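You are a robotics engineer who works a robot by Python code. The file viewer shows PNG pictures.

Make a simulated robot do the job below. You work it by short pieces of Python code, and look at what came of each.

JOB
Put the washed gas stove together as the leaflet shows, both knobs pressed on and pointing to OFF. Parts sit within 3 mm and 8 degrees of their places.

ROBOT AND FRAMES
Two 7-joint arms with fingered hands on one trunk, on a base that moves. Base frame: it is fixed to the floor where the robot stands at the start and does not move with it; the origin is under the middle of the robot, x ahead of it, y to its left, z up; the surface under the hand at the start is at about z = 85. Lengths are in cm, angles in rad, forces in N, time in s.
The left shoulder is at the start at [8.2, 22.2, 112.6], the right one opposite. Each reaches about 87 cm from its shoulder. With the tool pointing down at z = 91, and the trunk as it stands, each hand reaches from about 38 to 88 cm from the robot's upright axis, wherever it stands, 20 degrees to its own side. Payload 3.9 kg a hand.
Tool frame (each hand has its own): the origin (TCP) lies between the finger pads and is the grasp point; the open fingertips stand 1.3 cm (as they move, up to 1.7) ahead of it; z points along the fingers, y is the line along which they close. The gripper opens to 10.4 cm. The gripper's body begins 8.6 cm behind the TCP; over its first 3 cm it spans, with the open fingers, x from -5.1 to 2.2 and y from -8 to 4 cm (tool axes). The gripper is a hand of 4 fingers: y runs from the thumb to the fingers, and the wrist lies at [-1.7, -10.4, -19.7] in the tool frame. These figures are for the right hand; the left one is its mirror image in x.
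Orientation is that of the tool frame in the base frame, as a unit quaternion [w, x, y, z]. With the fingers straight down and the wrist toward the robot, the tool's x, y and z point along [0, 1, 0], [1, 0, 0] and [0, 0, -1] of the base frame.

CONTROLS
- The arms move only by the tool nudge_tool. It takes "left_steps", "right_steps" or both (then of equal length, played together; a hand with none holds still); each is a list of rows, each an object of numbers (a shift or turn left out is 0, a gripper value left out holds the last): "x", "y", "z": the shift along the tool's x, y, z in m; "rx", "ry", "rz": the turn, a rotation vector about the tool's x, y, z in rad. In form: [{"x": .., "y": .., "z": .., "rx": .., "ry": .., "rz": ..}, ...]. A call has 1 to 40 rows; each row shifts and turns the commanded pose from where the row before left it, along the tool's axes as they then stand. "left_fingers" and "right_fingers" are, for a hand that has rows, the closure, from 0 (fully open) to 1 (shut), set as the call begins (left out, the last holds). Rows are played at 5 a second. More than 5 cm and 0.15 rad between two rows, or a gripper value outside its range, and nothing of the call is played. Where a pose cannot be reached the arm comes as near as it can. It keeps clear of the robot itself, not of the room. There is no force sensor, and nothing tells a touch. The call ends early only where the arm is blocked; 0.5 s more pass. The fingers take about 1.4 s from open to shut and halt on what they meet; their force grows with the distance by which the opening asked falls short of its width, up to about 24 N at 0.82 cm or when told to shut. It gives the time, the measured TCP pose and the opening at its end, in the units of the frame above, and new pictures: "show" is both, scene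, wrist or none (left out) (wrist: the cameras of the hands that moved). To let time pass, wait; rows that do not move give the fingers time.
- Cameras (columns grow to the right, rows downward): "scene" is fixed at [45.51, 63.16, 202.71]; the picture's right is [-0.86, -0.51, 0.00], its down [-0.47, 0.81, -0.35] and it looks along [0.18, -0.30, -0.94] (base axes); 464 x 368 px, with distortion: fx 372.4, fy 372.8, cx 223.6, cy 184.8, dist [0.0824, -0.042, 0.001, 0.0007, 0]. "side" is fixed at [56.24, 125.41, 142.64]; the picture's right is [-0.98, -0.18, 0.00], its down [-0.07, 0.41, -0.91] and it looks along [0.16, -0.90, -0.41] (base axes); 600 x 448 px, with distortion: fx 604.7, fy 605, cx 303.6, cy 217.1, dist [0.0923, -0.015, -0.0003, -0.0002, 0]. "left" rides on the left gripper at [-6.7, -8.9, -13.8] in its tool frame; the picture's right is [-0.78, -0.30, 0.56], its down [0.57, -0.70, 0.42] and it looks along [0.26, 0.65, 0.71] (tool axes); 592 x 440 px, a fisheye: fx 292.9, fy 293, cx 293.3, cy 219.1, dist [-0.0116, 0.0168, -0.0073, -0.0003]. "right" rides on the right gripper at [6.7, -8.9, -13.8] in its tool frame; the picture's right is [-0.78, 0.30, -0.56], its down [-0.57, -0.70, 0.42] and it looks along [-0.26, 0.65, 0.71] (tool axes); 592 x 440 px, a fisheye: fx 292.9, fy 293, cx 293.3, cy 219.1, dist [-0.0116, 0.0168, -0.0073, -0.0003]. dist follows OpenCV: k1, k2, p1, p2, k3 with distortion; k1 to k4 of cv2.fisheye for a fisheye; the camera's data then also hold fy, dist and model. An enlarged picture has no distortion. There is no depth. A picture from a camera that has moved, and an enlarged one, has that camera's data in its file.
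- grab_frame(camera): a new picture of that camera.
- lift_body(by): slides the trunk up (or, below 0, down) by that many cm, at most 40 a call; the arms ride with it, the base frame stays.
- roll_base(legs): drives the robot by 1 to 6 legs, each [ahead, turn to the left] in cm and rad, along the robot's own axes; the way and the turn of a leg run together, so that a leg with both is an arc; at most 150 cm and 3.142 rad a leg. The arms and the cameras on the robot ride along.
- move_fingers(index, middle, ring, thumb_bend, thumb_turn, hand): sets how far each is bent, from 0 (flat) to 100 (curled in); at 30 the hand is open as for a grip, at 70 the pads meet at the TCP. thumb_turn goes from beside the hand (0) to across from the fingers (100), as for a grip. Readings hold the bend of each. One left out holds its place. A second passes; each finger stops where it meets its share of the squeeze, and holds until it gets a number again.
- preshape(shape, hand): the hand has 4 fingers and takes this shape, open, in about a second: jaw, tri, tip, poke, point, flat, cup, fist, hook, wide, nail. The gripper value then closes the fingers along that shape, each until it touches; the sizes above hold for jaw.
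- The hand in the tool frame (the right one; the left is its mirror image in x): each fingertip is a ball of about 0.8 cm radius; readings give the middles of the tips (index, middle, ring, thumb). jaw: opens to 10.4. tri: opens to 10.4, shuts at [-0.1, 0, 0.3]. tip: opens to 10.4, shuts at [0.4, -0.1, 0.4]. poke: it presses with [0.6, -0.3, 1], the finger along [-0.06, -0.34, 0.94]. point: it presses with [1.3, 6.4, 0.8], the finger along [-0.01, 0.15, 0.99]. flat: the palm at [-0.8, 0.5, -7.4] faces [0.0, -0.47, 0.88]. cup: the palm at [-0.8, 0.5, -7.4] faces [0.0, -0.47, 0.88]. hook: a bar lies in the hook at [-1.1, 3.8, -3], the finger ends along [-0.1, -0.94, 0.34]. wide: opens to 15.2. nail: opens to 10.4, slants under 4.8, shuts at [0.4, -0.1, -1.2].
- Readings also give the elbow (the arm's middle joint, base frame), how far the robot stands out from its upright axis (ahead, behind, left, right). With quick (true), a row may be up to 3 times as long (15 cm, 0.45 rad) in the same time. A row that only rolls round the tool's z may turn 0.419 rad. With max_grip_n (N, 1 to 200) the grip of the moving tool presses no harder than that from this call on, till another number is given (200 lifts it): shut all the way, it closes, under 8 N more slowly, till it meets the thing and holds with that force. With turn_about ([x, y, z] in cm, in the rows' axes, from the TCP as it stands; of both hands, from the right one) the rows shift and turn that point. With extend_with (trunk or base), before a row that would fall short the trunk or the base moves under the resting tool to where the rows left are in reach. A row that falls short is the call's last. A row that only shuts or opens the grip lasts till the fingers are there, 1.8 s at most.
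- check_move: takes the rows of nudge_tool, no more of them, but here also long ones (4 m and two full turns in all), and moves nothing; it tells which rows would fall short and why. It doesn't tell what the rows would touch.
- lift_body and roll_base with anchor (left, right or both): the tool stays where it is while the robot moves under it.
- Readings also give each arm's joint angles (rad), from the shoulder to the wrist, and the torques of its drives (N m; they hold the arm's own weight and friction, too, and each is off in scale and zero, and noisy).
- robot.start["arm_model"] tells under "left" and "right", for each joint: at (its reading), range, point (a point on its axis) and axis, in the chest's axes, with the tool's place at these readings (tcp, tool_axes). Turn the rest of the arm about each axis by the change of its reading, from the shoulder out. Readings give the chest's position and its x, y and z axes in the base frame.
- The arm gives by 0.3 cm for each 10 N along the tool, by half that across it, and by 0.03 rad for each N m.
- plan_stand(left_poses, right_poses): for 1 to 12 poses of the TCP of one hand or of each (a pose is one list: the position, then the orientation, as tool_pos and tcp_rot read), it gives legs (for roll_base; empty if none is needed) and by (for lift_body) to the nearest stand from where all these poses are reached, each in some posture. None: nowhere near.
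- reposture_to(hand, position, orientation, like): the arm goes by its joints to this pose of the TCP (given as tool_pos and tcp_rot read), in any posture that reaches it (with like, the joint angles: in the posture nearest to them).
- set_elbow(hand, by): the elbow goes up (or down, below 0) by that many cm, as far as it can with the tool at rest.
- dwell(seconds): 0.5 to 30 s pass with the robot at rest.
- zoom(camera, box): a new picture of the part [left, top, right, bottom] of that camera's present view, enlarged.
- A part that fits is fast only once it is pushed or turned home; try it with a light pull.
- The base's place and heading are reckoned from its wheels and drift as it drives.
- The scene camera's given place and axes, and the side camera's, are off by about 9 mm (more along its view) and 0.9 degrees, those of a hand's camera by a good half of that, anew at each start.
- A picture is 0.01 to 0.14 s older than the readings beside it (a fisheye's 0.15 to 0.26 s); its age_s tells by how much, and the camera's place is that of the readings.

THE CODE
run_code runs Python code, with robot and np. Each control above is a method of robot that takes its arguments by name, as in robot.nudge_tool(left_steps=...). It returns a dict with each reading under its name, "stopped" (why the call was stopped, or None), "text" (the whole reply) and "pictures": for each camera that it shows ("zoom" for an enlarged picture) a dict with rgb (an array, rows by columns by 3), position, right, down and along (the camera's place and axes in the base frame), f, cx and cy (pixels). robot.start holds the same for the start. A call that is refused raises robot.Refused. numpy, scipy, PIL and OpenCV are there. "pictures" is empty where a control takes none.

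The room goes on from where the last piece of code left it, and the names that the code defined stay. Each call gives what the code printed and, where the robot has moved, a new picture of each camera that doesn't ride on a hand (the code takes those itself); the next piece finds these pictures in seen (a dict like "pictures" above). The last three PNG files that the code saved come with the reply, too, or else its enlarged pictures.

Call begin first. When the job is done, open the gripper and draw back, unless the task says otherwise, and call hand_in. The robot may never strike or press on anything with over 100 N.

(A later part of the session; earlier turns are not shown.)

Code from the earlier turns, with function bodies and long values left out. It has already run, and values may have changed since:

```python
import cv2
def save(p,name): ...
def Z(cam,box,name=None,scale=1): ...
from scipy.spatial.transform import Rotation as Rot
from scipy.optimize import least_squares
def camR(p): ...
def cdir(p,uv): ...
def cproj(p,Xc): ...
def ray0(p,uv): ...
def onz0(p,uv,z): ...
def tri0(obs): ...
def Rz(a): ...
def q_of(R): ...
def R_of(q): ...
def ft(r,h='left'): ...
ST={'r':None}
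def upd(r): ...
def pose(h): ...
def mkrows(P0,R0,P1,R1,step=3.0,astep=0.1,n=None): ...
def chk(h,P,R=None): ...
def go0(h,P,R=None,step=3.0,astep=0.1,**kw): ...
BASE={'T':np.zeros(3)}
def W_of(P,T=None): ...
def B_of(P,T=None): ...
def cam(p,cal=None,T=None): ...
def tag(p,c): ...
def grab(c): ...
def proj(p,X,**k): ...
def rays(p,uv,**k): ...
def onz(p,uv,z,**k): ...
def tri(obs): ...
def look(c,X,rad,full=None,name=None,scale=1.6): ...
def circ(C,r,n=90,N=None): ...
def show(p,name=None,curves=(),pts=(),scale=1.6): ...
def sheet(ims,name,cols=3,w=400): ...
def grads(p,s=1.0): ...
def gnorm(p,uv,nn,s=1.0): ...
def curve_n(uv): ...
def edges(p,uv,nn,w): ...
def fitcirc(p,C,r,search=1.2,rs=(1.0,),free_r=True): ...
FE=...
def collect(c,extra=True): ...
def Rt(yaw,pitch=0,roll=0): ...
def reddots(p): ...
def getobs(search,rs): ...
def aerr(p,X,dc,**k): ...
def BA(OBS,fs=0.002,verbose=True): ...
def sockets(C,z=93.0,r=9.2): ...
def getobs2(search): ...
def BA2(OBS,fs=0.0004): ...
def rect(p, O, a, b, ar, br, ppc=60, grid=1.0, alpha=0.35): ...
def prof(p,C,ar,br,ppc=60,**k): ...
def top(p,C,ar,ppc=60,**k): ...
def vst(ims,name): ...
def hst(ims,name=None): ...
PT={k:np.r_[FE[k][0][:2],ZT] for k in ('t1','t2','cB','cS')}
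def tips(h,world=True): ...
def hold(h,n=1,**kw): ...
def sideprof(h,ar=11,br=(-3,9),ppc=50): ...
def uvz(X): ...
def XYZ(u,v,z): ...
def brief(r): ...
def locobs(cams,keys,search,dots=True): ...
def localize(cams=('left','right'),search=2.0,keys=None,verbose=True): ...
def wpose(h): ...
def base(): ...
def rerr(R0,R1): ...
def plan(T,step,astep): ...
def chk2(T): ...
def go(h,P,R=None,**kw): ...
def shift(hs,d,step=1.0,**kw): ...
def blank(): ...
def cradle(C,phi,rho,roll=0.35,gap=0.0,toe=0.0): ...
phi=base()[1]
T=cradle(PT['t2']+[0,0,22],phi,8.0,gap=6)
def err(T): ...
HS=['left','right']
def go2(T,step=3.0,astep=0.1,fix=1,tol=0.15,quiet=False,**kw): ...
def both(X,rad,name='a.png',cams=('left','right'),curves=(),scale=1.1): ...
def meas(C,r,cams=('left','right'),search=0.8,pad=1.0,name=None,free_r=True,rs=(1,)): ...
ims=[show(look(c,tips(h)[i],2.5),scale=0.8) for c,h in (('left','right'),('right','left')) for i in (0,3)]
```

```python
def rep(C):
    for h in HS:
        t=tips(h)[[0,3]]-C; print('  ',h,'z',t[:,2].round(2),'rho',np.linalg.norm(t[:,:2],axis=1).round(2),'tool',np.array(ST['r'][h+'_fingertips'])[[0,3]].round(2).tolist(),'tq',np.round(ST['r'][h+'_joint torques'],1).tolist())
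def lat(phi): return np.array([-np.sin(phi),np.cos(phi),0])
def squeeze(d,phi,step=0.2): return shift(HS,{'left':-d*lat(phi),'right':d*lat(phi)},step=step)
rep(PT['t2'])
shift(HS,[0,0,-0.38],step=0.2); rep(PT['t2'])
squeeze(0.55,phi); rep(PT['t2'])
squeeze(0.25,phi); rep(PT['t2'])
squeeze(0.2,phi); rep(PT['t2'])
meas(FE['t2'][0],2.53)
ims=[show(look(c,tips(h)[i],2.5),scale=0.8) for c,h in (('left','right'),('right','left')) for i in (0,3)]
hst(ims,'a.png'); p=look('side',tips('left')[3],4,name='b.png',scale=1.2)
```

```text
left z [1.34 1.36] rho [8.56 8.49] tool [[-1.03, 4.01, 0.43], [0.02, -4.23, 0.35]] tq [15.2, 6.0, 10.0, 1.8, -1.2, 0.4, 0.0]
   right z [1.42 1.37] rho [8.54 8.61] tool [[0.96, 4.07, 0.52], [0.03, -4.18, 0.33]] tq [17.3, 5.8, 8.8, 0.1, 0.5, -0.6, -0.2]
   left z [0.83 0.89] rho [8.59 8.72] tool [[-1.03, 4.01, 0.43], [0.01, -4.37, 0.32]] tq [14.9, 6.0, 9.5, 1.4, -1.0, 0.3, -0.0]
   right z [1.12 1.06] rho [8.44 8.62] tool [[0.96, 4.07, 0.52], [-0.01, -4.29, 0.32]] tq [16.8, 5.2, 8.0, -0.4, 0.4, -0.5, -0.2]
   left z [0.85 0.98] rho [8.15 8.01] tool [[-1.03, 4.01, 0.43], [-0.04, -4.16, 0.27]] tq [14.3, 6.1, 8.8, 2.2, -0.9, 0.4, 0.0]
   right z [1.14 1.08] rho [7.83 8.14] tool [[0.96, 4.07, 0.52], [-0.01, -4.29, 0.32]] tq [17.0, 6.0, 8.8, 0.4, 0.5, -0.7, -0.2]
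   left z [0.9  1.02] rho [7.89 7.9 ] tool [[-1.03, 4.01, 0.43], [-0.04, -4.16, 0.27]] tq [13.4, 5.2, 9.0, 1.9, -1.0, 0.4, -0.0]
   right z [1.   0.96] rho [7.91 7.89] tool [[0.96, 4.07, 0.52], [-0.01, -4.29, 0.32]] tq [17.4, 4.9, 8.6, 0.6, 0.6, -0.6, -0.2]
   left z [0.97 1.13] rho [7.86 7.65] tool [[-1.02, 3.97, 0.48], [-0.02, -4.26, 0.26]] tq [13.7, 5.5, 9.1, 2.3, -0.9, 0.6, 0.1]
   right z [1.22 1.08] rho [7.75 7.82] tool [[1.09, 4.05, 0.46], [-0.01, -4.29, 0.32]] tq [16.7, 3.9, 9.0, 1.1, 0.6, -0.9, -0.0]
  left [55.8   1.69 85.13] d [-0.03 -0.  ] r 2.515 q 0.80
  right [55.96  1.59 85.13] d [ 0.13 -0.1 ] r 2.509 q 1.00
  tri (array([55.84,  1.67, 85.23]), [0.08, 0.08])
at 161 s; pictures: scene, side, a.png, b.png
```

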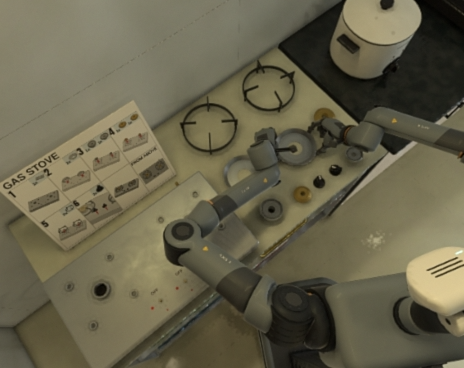

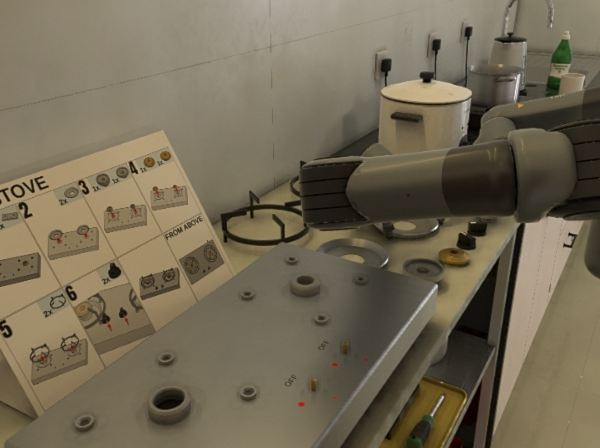

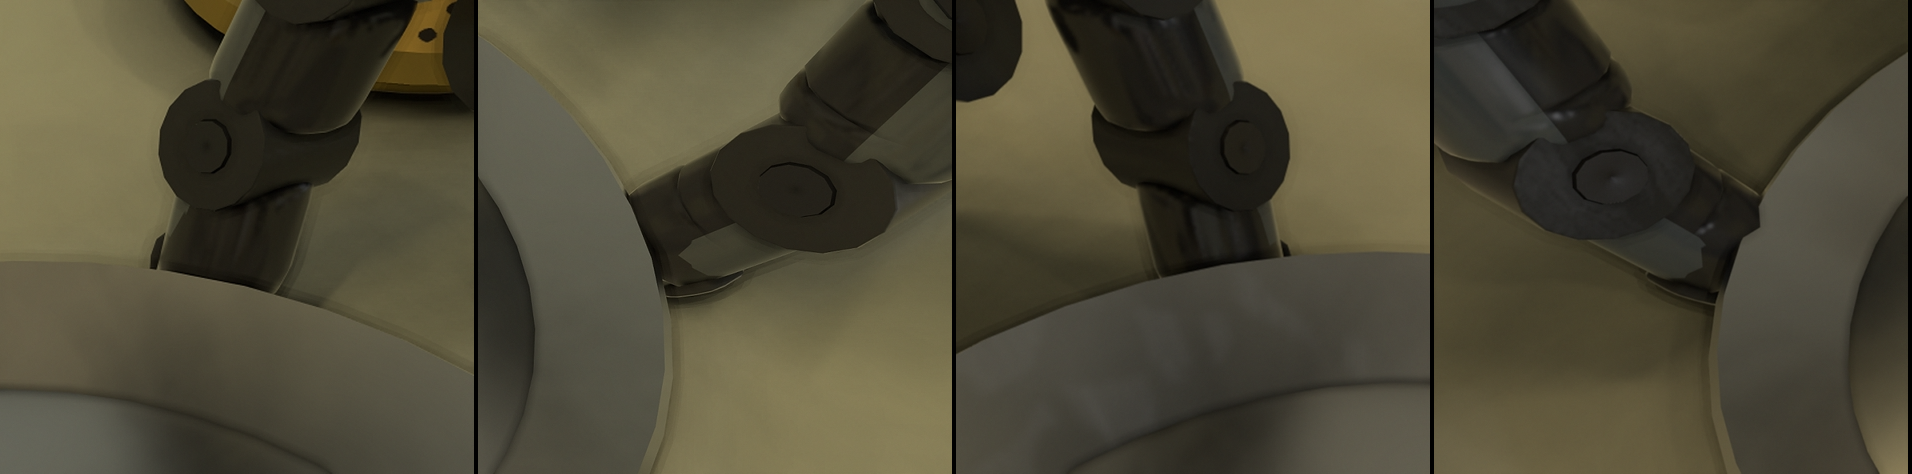

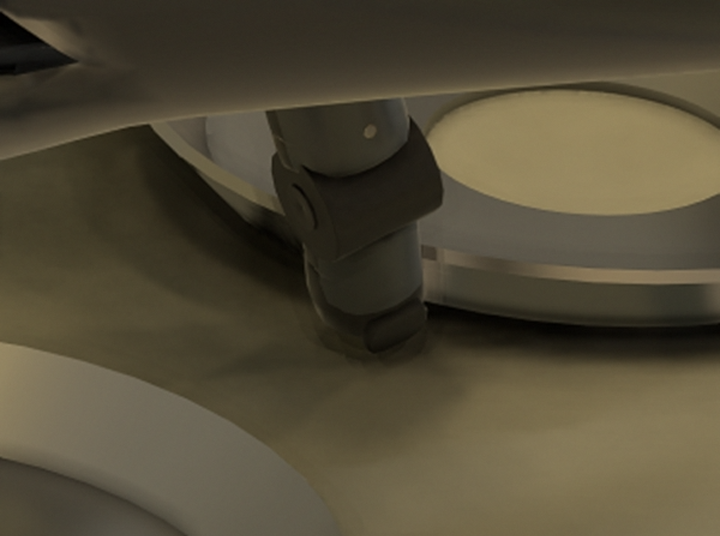

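```python
squeeze(0.2,phi); rep(PT['t2'])
upd(robot.lift_body(by=1.5)); rep(PT['t2'])
meas(FE['t2'][0]+[0,0,1.5],2.53,cams=('left','right','side','scene'))
ims=[show(look(c,tips(h)[i],2.5),scale=0.8) for c,h in (('left','right'),('right','left')) for i in (0,3)]
hst(ims,'a.png'); p=look('side',PT['t2']+[0,0,2],10,name='b.png',scale=1.4)
```

```text
left z [0.98 0.97] rho [7.14 7.49] tool [[-0.92, 2.96, 0.38], [0.1, -3.53, 0.32]] tq [14.2, 4.2, 8.6, 2.0, -0.9, 0.7, -0.1]
   right z [1.22 1.09] rho [7.62 7.87] tool [[1.11, 4.06, 0.38], [-0.08, -4.28, 0.26]] tq [18.2, 3.1, 9.1, 1.8, 0.9, -1.2, 0.0]
   left z [2.31 2.3 ] rho [7.53 7.53] tool [[-1.09, 3.79, 0.34], [0.04, -4.11, 0.28]] tq [15.5, 5.6, 10.4, 2.7, -1.2, 0.7, 0.2]
   right z [2.46 2.5 ] rho [7.03 7.28] tool [[0.88, 2.99, 0.52], [-0.1, -3.33, 0.27]] tq [17.3, 5.1, 9.0, 1.2, 0.8, -0.8, -0.1]
  left [56.61  1.01 86.63] d [ 0.77 -0.68] r 2.530 q 0.65
  right [56.59  1.1  86.63] d [ 0.76 -0.59] r 2.527 q 0.57
  side [56.25 -0.   86.63] d [ 0.42 -1.7 ] r 2.508 q 0.39
  scene [56.4   1.09 86.63] d [ 0.57 -0.6 ] r 2.523 q 0.54
at 163 s; pictures: scene, side, a.png, b.png
```

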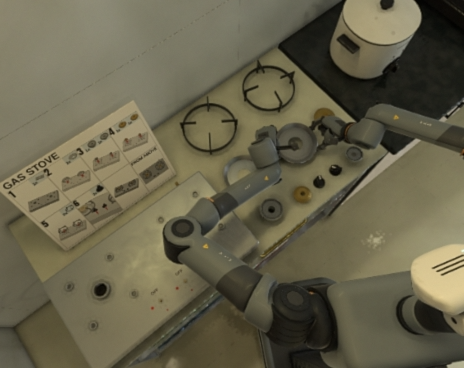

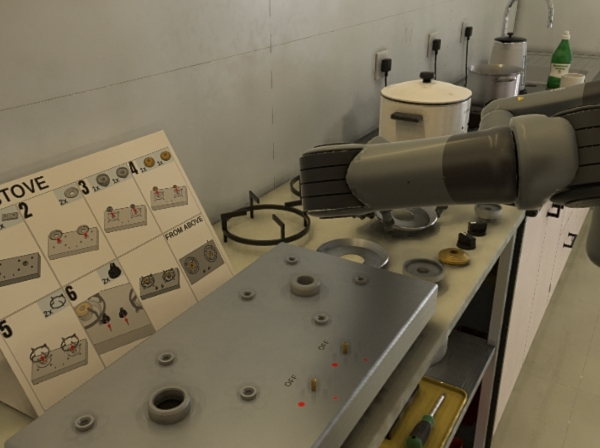

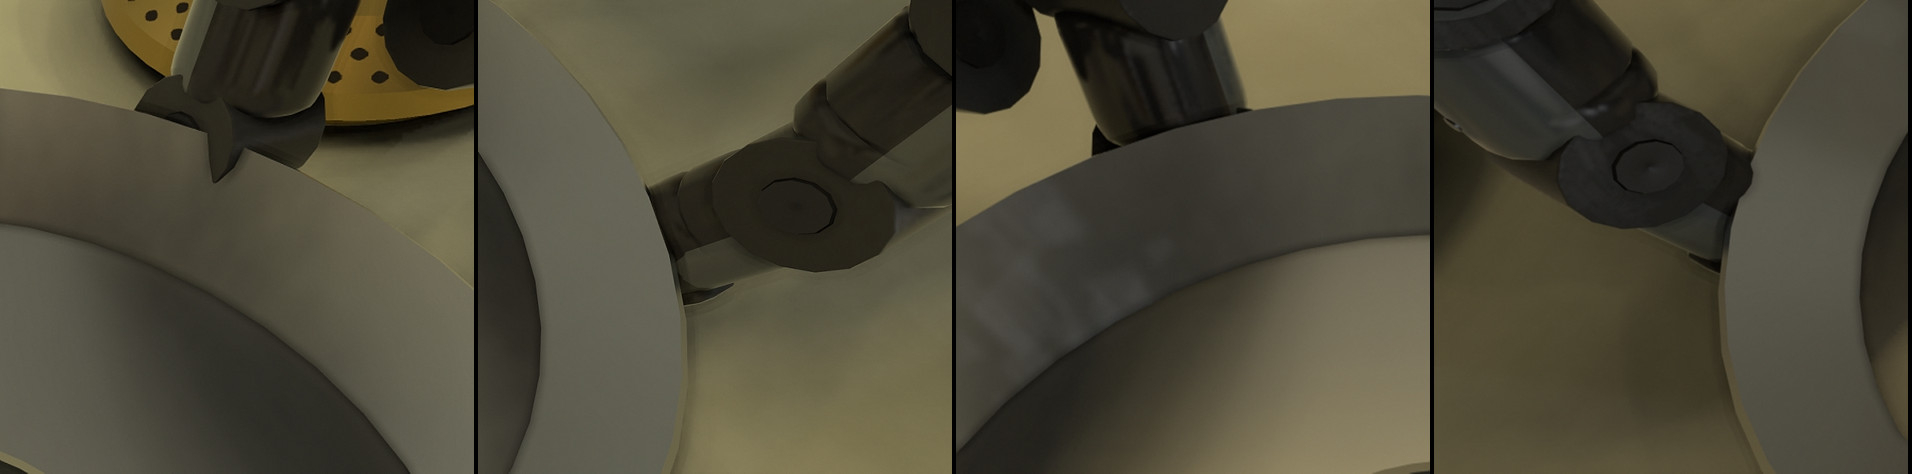

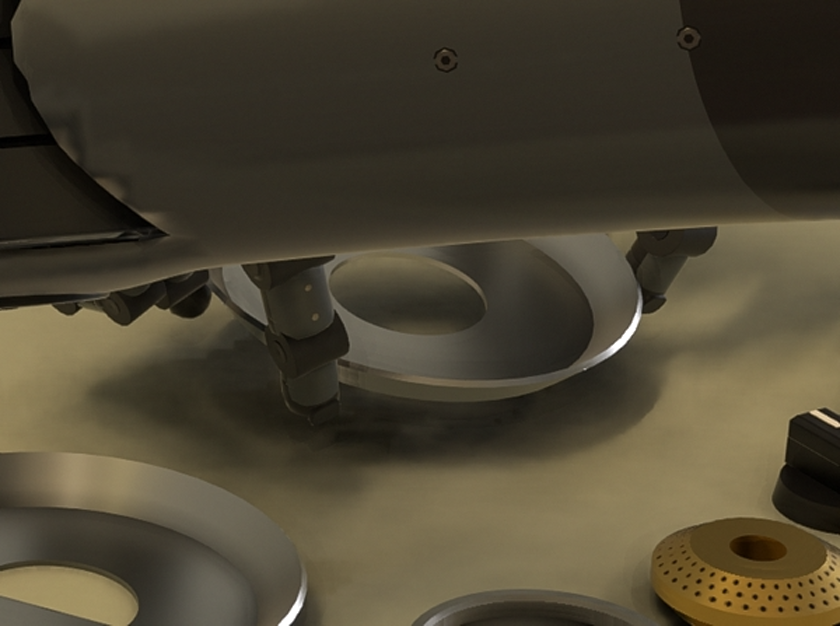

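```python
def Rtilt(t): return Rot.from_rotvec([t[0],t[1],0]).as_matrix()
def mcurves(M,x,n=120):
    N=Rtilt(x[3:5]); return [circ(x[:3]+N[:,2]*z,r,n,N) for r,z in M]
def track(ps,M,x0,ws=(0.6,0.35,0.2,0.1,0.06),fixtilt=False,name=None,scale=0.9,verbose=True):
    x=np.array(x0,float); ps=[p for p in ps if p is not None]
    for w in ws:
        D=[]
        for p in ps:
            o,R=cam(p); pxcm=p['f']/((x[:3]-o)@R)[2]; H,Wd=p['rgb'].shape[:2]
            for j,cu in enumerate(mcurves(M,x)):
                uv=proj(p,cu); nn=curve_n(uv); ww=max(w*pxcm,2); s=np.linspace(-ww,ww,max(17,int(ww*6)))
                G=gnorm(p,uv[:,None]+nn[:,None]*s[None,:,None],nn[:,None]); k=(np.minimum(G,0.15)*(1-0.5*(s/ww)**2)+0.01*G).argmax(1); g=G[np.arange(len(k)),k]
                ok=(k>0)&(k<len(s)-1)&(g>0.008)&(uv[:,0]>3)&(uv[:,1]>3)&(uv[:,0]<Wd-4)&(uv[:,1]<H-4)
                D.append((p,j,ok,uv+nn*s[k][:,None],nn,pxcm))
        def f(y):
            y=np.r_[y,x[3:5]] if fixtilt else y
            cs=mcurves(M,y); return np.concatenate([(((proj(p,cs[j])-E)*nn).sum(1)/pxcm)[ok] for p,j,ok,E,nn,pxcm in D])
        s=least_squares(f,x[:3] if fixtilt else x,loss='cauchy',f_scale=max(w/4,0.02),max_nfev=15); x=np.r_[s.x,x[3:5]] if fixtilt else s.x
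    q=(np.abs(s.fun)<0.04).sum()/(120*len(D))
    if verbose: print('track',x[:3],'tilt deg',np.degrees(x[3:5]),'q %.2f'%q)
    if name: hst([show(p,curves=mcurves(M,x,70),scale=scale) for p in ps],name)
    return x,q
MT=[(2.53,0.13),(5.93,0.13),(7.15,1.12)]
def looks(X,rad,cams): return [look(c,X,rad) for c in cams]
fw=np.array([np.cos(phi),np.sin(phi),0])
x0=np.r_[FE['t2'][0][:2]+0.4*fw[:2],87.3,(-0.2*lat(phi))[:2]]
ps=looks(x0[:3],8.5,('left','right','scene'))
xt,q=track(ps,MT,x0,ws=(0.6,0.6,0.4,0.3,0.2,0.1,0.06),name='a.png')
upd(robot.dwell(seconds=2)); rep(PT['t2'])
xt,q=track(looks(x0[:3],8.5,('left','right','scene')),MT,xt)
print(ST['r']['text'])
```

```text
track [56.42  1.26 87.21] tilt deg [-8.21 -8.03] q 0.59
   left z [2.35 2.33] rho [7.53 7.59] tool [[-1.18, 4.14, 0.46], [0.1, -4.35, 0.35]] tq [15.9, 5.2, 10.7, 2.6, -1.2, 0.8, 0.1]
   right z [2.56 2.57] rho [7.11 7.25] tool [[0.89, 2.76, 0.49], [-0.06, -3.1, 0.26]] tq [17.5, 3.8, 8.7, 1.5, 0.7, -1.0, -0.1]
track [56.41  1.45 87.14] tilt deg [-4.64 -5.16] q 0.69
t: 165.2
left_tool_pos: [60.62, 4.42, 87.53]
left_tcp_rot: [0.043, 0.922, 0.345, -0.17]
left_gripper_width: 6.81
left_shape: tip
left_bend: [44.0, 93.0, 95.0, 42.0, 99.0]
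left_fingertips: [[-1.18, 4.14, 0.46], [1.06, -0.28, -4.59], [3.03, -0.65, -5.4], [0.1, -4.35, 0.35]]
left_joint angles: [1.044, 1.044, -1.377, 1.855, 0.726, -0.747, 1.52]
left_joint torques: [15.93, 5.19, 10.72, 2.59, -1.21, 0.8, 0.11]
left_elbow: [64.38, 51.12, 114.25]
right_tool_pos: [50.2, -4.64, 87.77]
right_tcp_rot: [-0.07, 0.924, 0.338, 0.161]
right_gripper_width: 4.17
right_shape: tip
right_bend: [54.0, 94.0, 96.0, 53.0, 100.0]
right_fingertips: [[0.89, 2.76, 0.49], [-1.12, -0.26, -4.71], [-2.92, -0.71, -5.52], [-0.06, -3.1, 0.26]]
right_joint angles: [1.206, 0.96, -1.358, 1.534, -2.035, 0.688, -1.988]
right_joint torques: [17.53, 3.78, 8.69, 1.51, 0.72, -0.98, -0.13]
right_elbow: [4.62, -3.01, 116.62]
trunk travel left (down, up): [-63.9, 30.1]
robot x, y, heading: [14.49, 46.6, -0.864]
stands out: [68.4, 23.7, 49.1, 46.3]
chest position: [13.71, 46.43, 118.71]
chest axes: [[0.6452, -0.764, -0.0003], [0.764, 0.6452, 0.0], [0.0002, -0.0002, 1.0]]
at 165 s; pictures: scene, side, a.png
```

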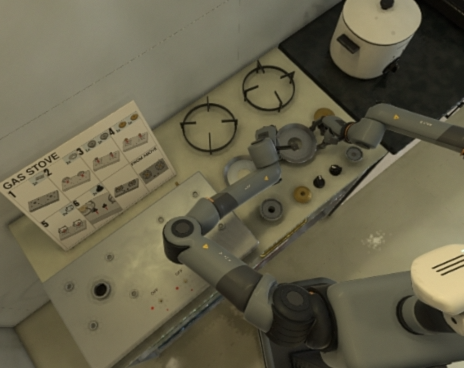

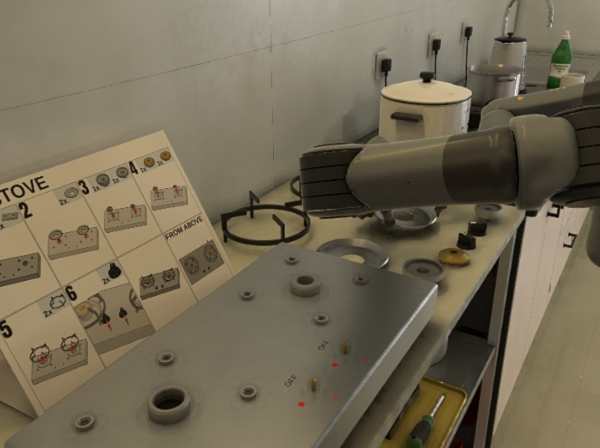

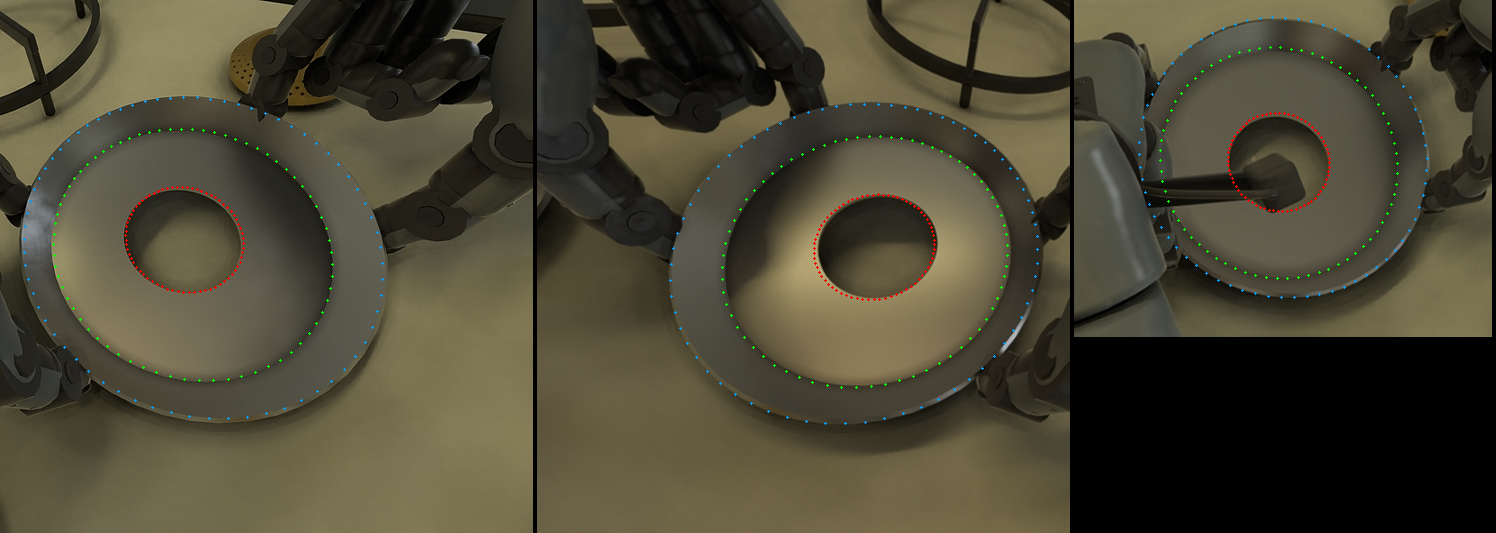

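```python
upd(robot.move_fingers(index=48,thumb_bend=48,hand='left')); rep(PT['t2']); print(ST['r']['left_bend'],ST['r']['right_bend'])
upd(robot.move_fingers(index=49,thumb_bend=49,hand='right')); rep(PT['t2']); print(ST['r']['left_bend'],ST['r']['right_bend'])
xt,q=track(looks(xt[:3],8.5,('left','right','scene')),MT,xt)
upd(robot.dwell(seconds=3)); rep(PT['t2'])
xt,q=track(looks(xt[:3],8.5,('left','right','scene')),MT,xt,name='a.png')
p=look('side',PT['t2']+[0,0,2],10,name='b.png',scale=1.4)
```

```text
left z [2.39 2.41] rho [7.2  7.28] tool [[-0.99, 3.29, 0.38], [0.01, -3.66, 0.27]] tq [15.8, 5.0, 11.0, 3.0, -1.2, 1.1, 0.1]
   right z [2.55 2.43] rho [7.16 7.33] tool [[0.89, 2.76, 0.49], [-0.15, -3.02, 0.36]] tq [17.2, 3.3, 9.5, 2.3, 0.9, -1.2, -0.1]
[50.0, 93.0, 95.0, 47.0, 100.0] [54.0, 94.0, 96.0, 53.0, 100.0]
   left z [2.37 2.39] rho [7.37 7.1 ] tool [[-0.97, 3.62, 0.38], [-0.13, -3.63, 0.34]] tq [16.0, 4.7, 10.6, 2.0, -1.2, 0.8, 0.2]
   right z [2.68 2.62] rho [6.99 7.59] tool [[0.9, 2.46, 0.39], [-0.18, -3.67, 0.18]] tq [17.2, 3.9, 9.7, 1.3, 0.7, -1.0, -0.1]
[48.0, 93.0, 95.0, 49.0, 99.0] [57.0, 94.0, 96.0, 49.0, 100.0]
track [56.47  1.48 87.12] tilt deg [-4.14 -5.44] q 0.40
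   left z [2.37 2.41] rho [7.35 7.04] tool [[-0.97, 3.62, 0.38], [-0.15, -3.58, 0.33]] tq [15.4, 5.8, 10.6, 2.2, -1.2, 0.7, 0.1]
   right z [2.76 2.56] rho [7.34 7.39] tool [[0.99, 3.27, 0.31], [-0.11, -3.44, 0.26]] tq [17.8, 4.7, 9.3, 1.3, 0.6, -0.9, -0.0]
track [56.44  1.49 87.02] tilt deg [-0.98 -4.82] q 0.44
at 170 s; pictures: scene, side, a.png, b.png
```

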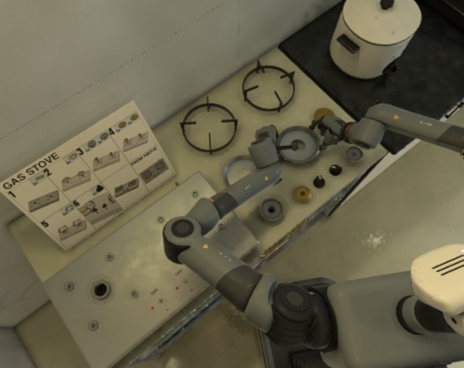

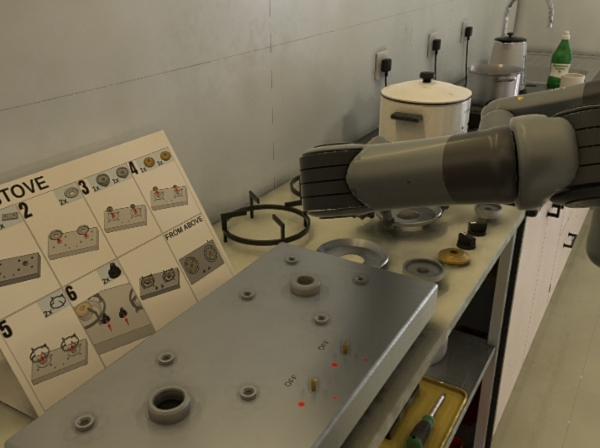

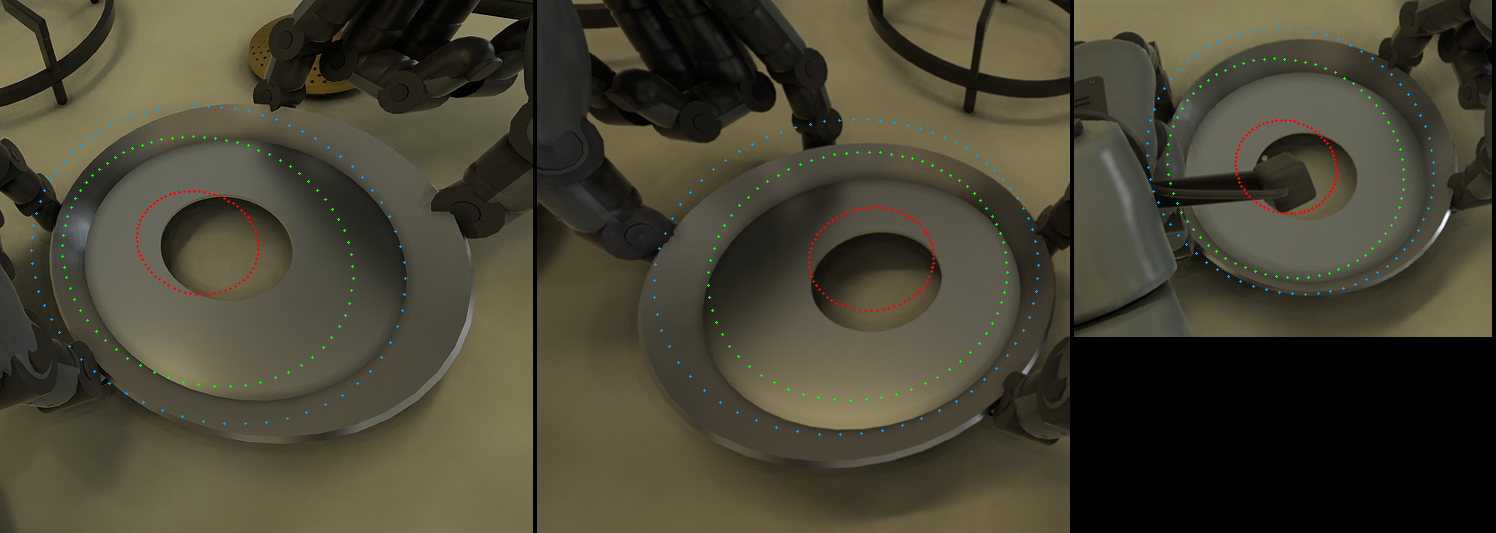

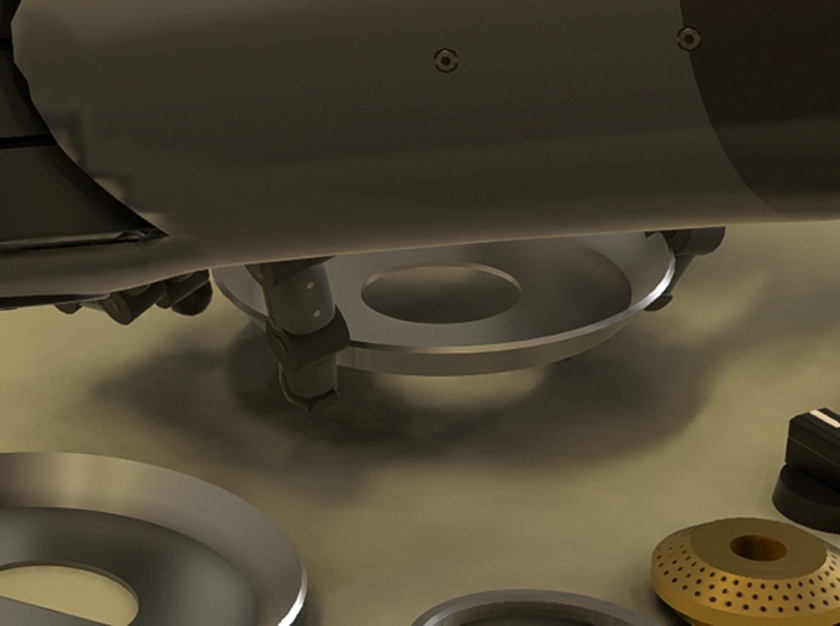

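```python
from scipy.optimize import differential_evolution, minimize
from scipy.ndimage import distance_transform_edt
def dtmaps(p,nb=8):
    if 'dt' in p: return p['dt']
    gx,gy=grads(p,1.2); m=np.hypot(gx,gy); k=m.argmax(2)[...,None]
    gx=np.take_along_axis(gx,k,2)[...,0]; gy=np.take_along_axis(gy,k,2)[...,0]
    E=cv2.Canny((gx*4000).astype(np.int16),(gy*4000).astype(np.int16),30,60,L2gradient=True)>0
    a=np.arctan2(gy,gx)%np.pi; out=[]
    for b in range(nb):
        d=np.abs((a-(b+0.5)*np.pi/nb+np.pi/2)%np.pi-np.pi/2); out.append(distance_transform_edt(~(E&(d<np.pi/nb))).astype(np.float32))
    p['dt']=np.array(out); return p['dt']
def coarse(ps,M,x0,rng,seed=0):
    ps=[p for p in ps if p is not None]; x0=np.array(x0,float); a=np.linspace(0,2*np.pi,40,endpoint=False)
    Pm=np.concatenate([np.c_[r*np.cos(a),r*np.sin(a),z+0*a] for r,z in M]); Tm=np.concatenate([np.c_[-np.sin(a),np.cos(a),0*a] for r,z in M])
    CM=[(p,*cam(p),dtmaps(p)) for p in ps]
    def f(Y):
        Y=Y.T; N=Rot.from_rotvec(np.c_[Y[:,3:5],0*Y[:,0]]).as_matrix(); X=np.einsum('sij,nj->sni',N,Pm)+Y[:,None,:3]; X2=X+0.05*np.einsum('sij,nj->sni',N,Tm); c=0
        for p,o,R,dt in CM:
            A=(X-o)@R;B=(X2-o)@R; u=A[...,:2]/A[...,2:]*p['f']+[p['cx'],p['cy']]; t=B[...,:2]/B[...,2:]*p['f']+[p['cx'],p['cy']]-u
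            b=((np.arctan2(t[...,0],-t[...,1])%np.pi)/np.pi*8).astype(int)%8; iu=np.rint(u).astype(int); H,Wd=dt.shape[1:]
            ok=(iu[...,0]>=0)&(iu[...,0]<Wd)&(iu[...,1]>=0)&(iu[...,1]<H)
            d=np.where(ok,dt[b,iu[...,1].clip(0,H-1),iu[...,0].clip(0,Wd-1)]*A[...,2]/p['f'],9); c=c+np.minimum(d,0.3).mean(1)
        return c/len(CM)
    s=differential_evolution(f,[(a_-b_,a_+b_) for a_,b_ in zip(x0,rng)],vectorized=True,updating='deferred',popsize=40,maxiter=70,seed=seed,polish=False,tol=1e-3)
    return s.x
def find(M,x0,rad,cams=('left','right','scene'),rng=(1.5,1.5,1.2,0.3,0.3),name=None,**k):
    ps=looks(np.array(x0)[:3],rad,cams); x=coarse(ps,M,x0,rng)
    return track(ps,M,x,ws=(0.2,0.12,0.07),name=name,**k)[0]
xt=find(MT,np.r_[55.8,1.6,87.5,0,0],9)
for i in range(3):
    upd(robot.dwell(seconds=2)); rep(PT['t2']); xt=find(MT,np.r_[55.8,1.6,87.5,0,0],9,name='a.png')
```

```text
track [55.29  1.67 87.46] tilt deg [0.26 3.86] q 0.66
   left z [2.37 2.41] rho [7.35 7.04] tool [[-0.97, 3.62, 0.38], [-0.15, -3.58, 0.33]] tq [15.8, 5.7, 10.3, 2.4, -1.2, 0.7, 0.1]
   right z [2.55 2.56] rho [7.31 7.4 ] tool [[1.0, 3.33, 0.54], [-0.11, -3.44, 0.26]] tq [17.6, 4.6, 9.2, 2.0, 0.7, -0.9, -0.0]
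track [55.3   1.66 87.44] tilt deg [1.29 4.13] q 0.71
   left z [2.37 2.41] rho [7.35 7.04] tool [[-0.97, 3.62, 0.38], [-0.15, -3.58, 0.33]] tq [15.5, 5.5, 10.5, 2.1, -1.2, 0.7, 0.1]
   right z [2.55 2.56] rho [7.31 7.4 ] tool [[1.0, 3.33, 0.54], [-0.11, -3.44, 0.26]] tq [17.5, 4.3, 9.4, 0.9, 0.7, -1.0, -0.2]
track [55.24  1.68 87.42] tilt deg [0.8  3.17] q 0.66
   left z [2.37 2.41] rho [7.35 7.04] tool [[-0.97, 3.62, 0.38], [-0.15, -3.58, 0.33]] tq [15.4, 5.6, 10.5, 2.3, -1.2, 0.7, 0.1]
   right z [2.55 2.56] rho [7.31 7.4 ] tool [[1.0, 3.33, 0.54], [-0.11, -3.44, 0.26]] tq [17.0, 4.9, 9.0, 1.2, 0.6, -0.8, -0.1]
track [55.29  1.66 87.45] tilt deg [1.15 4.38] q 0.70
at 176 s; pictures: scene, side, a.png
```

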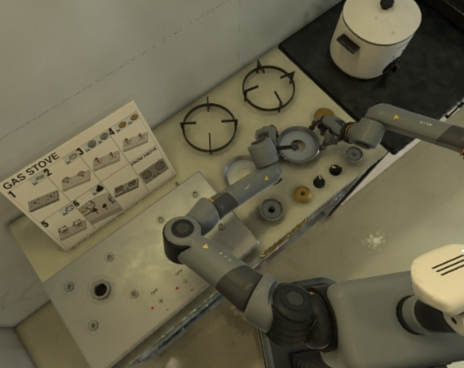

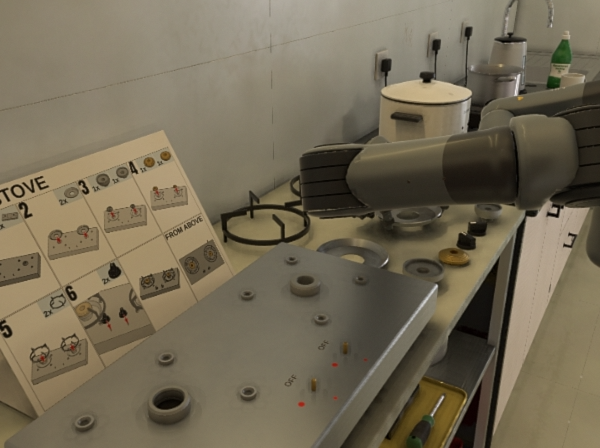

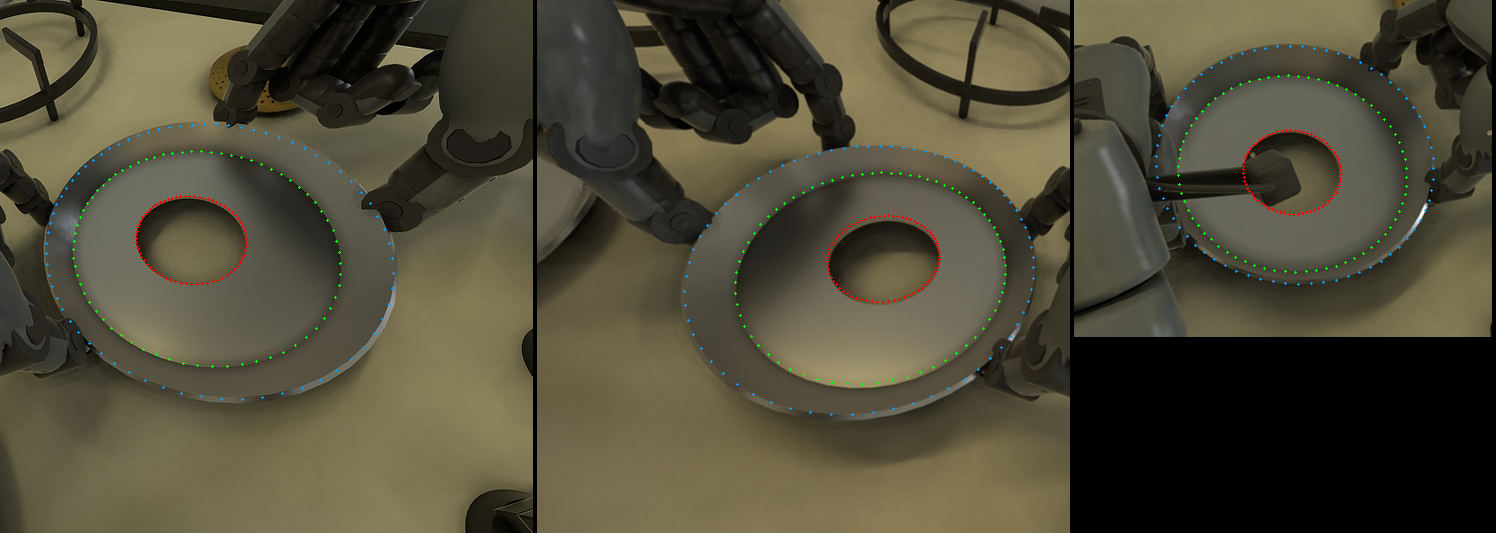

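```python
def midtips(): return np.mean([tips(h)[[0,3]] for h in HS],axis=(0,1))
off=xt[:3]-midtips(); print(off)
upd(robot.lift_body(by=7)); rep(xt[:3]+[0,0,7])
xt=find(MT,np.r_[midtips()+off,0,0],9,cams=('left','right'))
shift(HS,10.5*fw,step=0.5); rep(midtips()+off)
xt=find(MT,np.r_[midtips()+off,0,0],9,cams=('left','right'),name='a.png'); print(xt[:3]-midtips())
print(ST['r']['left_elbow'],ST['r']['right_elbow'],base())
```

```text
[-1.07  0.8  -0.02]
   left z [-0.26 -0.22] rho [7.93 7.33] tool [[-0.97, 3.62, 0.38], [-0.15, -3.58, 0.33]] tq [15.6, 6.0, 10.5, 2.4, -1.1, 0.6, 0.0]
   right z [0.1  0.11] rho [7.28 7.07] tool [[1.0, 3.33, 0.54], [-0.11, -3.44, 0.26]] tq [17.5, 5.0, 9.2, 1.4, 0.8, -0.8, -0.2]
track [55.33  1.58 94.4 ] tilt deg [-0.5   3.96] q 0.67
   left z [-0.14 -0.1 ] rho [7.91 7.34] tool [[-0.97, 3.62, 0.38], [-0.15, -3.58, 0.33]] tq [19.1, 5.6, 9.7, 1.2, -1.1, 0.6, 0.1]
   right z [0.24 0.09] rho [7.26 6.92] tool [[1.02, 3.49, 0.38], [-0.11, -3.44, 0.26]] tq [20.5, 5.2, 8.2, 1.1, 0.8, -1.0, -0.0]
track [62.21 -6.05 94.61] tilt deg [0.84 3.64] q 0.69
[-1.03  1.04  0.08]
[62.71, 43.1, 121.06] [12.16, -1.23, 121.23] (array([15.  , 47.15,  0.  ]), np.float64(-0.8533))
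at 183 s; pictures: scene, side, a.png
```

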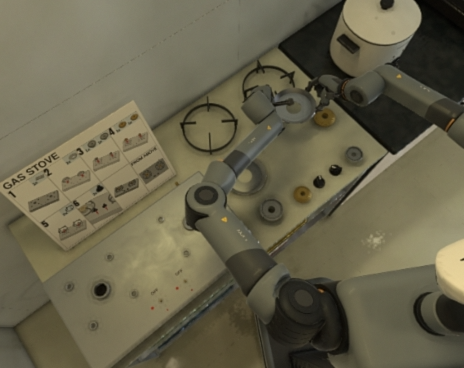

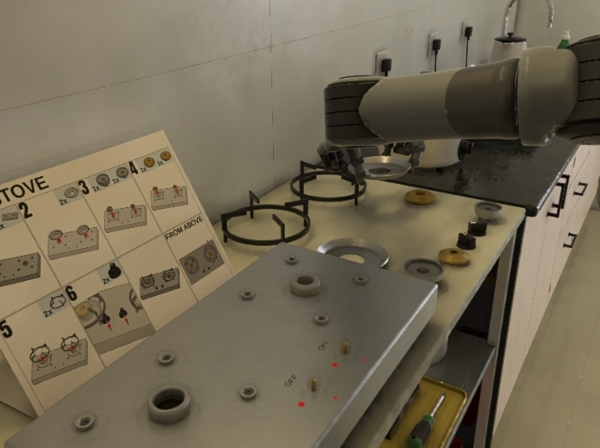

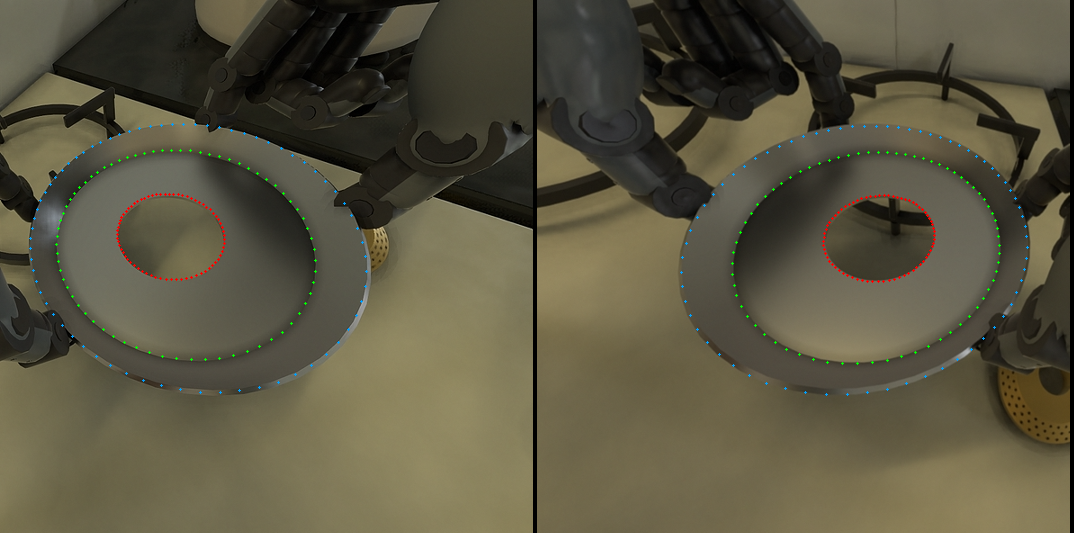

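```python
off=xt[:3]-midtips()
upd(robot.lift_body(by=11))
def bearing(X): P,a=base(); return np.arctan2(X[1]-P[1],X[0]-P[0])
da=bearing(FE['bL'][0])-bearing(xt); print(da)
a0=base()[1]
r=upd(robot.roll_base(legs=[[0,float(da)]])); print(brief(r))
off=Rz(base()[1]-a0)@off; phi=base()[1]; fw=np.array([np.cos(phi),np.sin(phi),0])
rep(midtips()+off)
xt=find(MT,np.r_[midtips()+off,0,0],9,cams=('left','right'),name='a.png'); print(xt[:3]-midtips(),off)
hst([grab('left')['rgb'],grab('right')['rgb']],'b.png')
```

```text
1.2149040283404093
['robot x, y, heading: [13.56, 46.39, 0.342]']
   left z [-0.13 -0.03] rho [7.85 7.11] tool [[-0.97, 3.62, 0.38], [-0.17, -3.53, 0.27]] tq [18.9, 5.6, 9.9, 0.6, -1.1, 0.6, 0.0]
   right z [-0.06 -0.1 ] rho [7.69 7.15] tool [[1.0, 3.98, 0.46], [-0.11, -3.44, 0.26]] tq [20.7, 4.9, 7.7, 0.8, 0.8, -0.8, -0.1]
track [ 81.08  73.08 105.33] tilt deg [-3.95  5.01] q 0.75
[-1.14 -0.67 -0.08] [-1.34 -0.59  0.08]
at 189 s; pictures: scene, side, a.png, b.png
```

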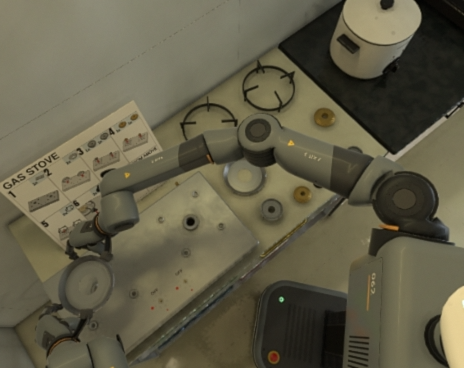

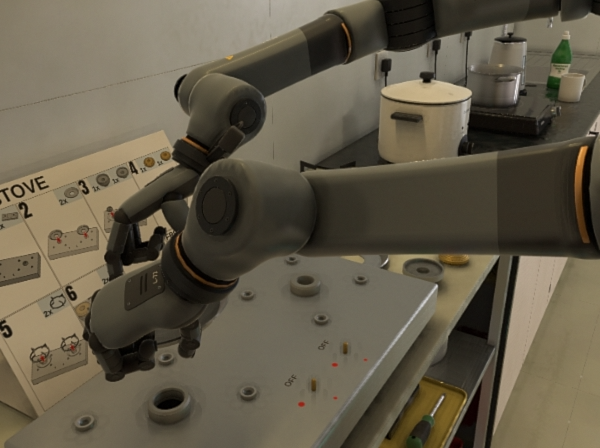

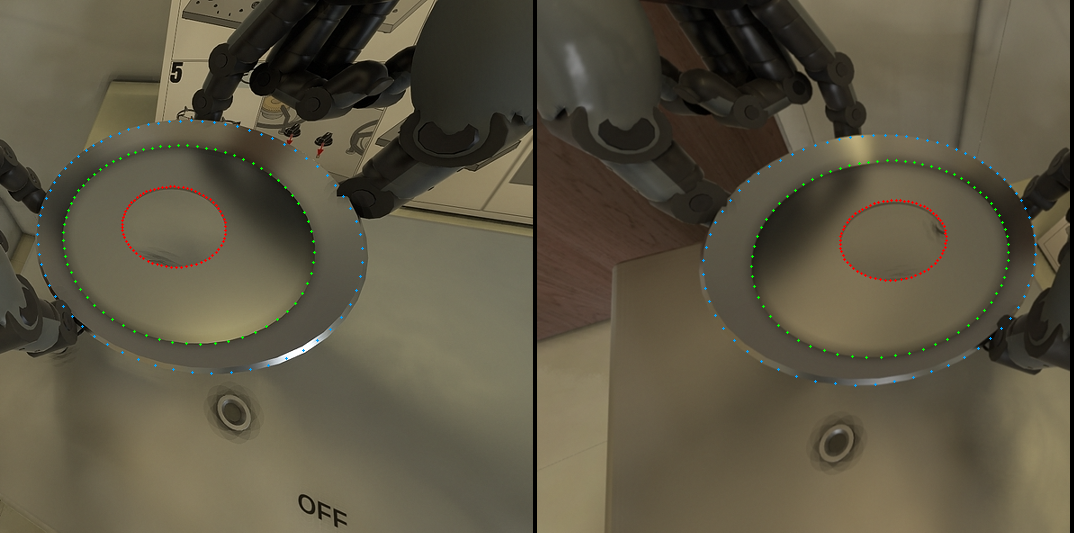

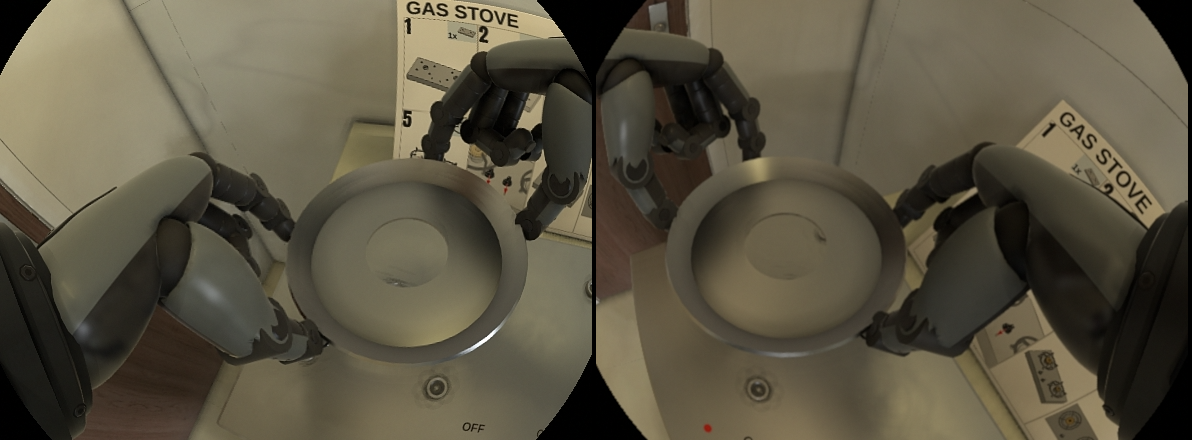

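```python
off=xt[:3]-midtips()
upd(robot.lift_body(by=-9)); rep(midtips()+off)
O=localize(keys=['s7','bL','s4','s6','s5'],search=1.5)
xt=find(MT,np.r_[midtips()+off,xt[3:]],9,cams=('left','right'),name='a.png'); print(xt[:3]-midtips(),off)
xs=find(MT,xt,9,cams=('left','right','scene'),rng=(.5,.5,.5,.1,.1),name='b.png')
print(FE['bL'])
```

```text
left z [0.04 0.11] rho [8.1  7.45] tool [[-0.97, 3.62, 0.38], [-0.14, -3.44, 0.29]] tq [18.8, 5.3, 9.9, 1.0, -1.0, 1.1, 0.1]
   right z [ 0.16 -0.  ] rho [7.12 7.07] tool [[0.94, 2.67, 0.34], [-0.11, -3.44, 0.26]] tq [20.0, 4.1, 7.9, 1.4, 1.1, -1.0, -0.2]
T [1.3056, 0.161, 0.0107] shift [ 0.3  -0.24] n 2 med err 0.052
[('l', 's7', 0.04, 0.03), ('r', 's7', -0.04, -0.03)]
track [80.79 72.57 96.64] tilt deg [-3.26  5.64] q 0.77
[-1.43 -0.82  0.11] [-1.14 -0.67 -0.08]
track [80.82 72.54 96.68] tilt deg [-3.37  5.67] q 0.78
(array([81.76, 73.04, 94.11]), 2.23)
at 191 s; pictures: scene, side, a.png, b.png
```

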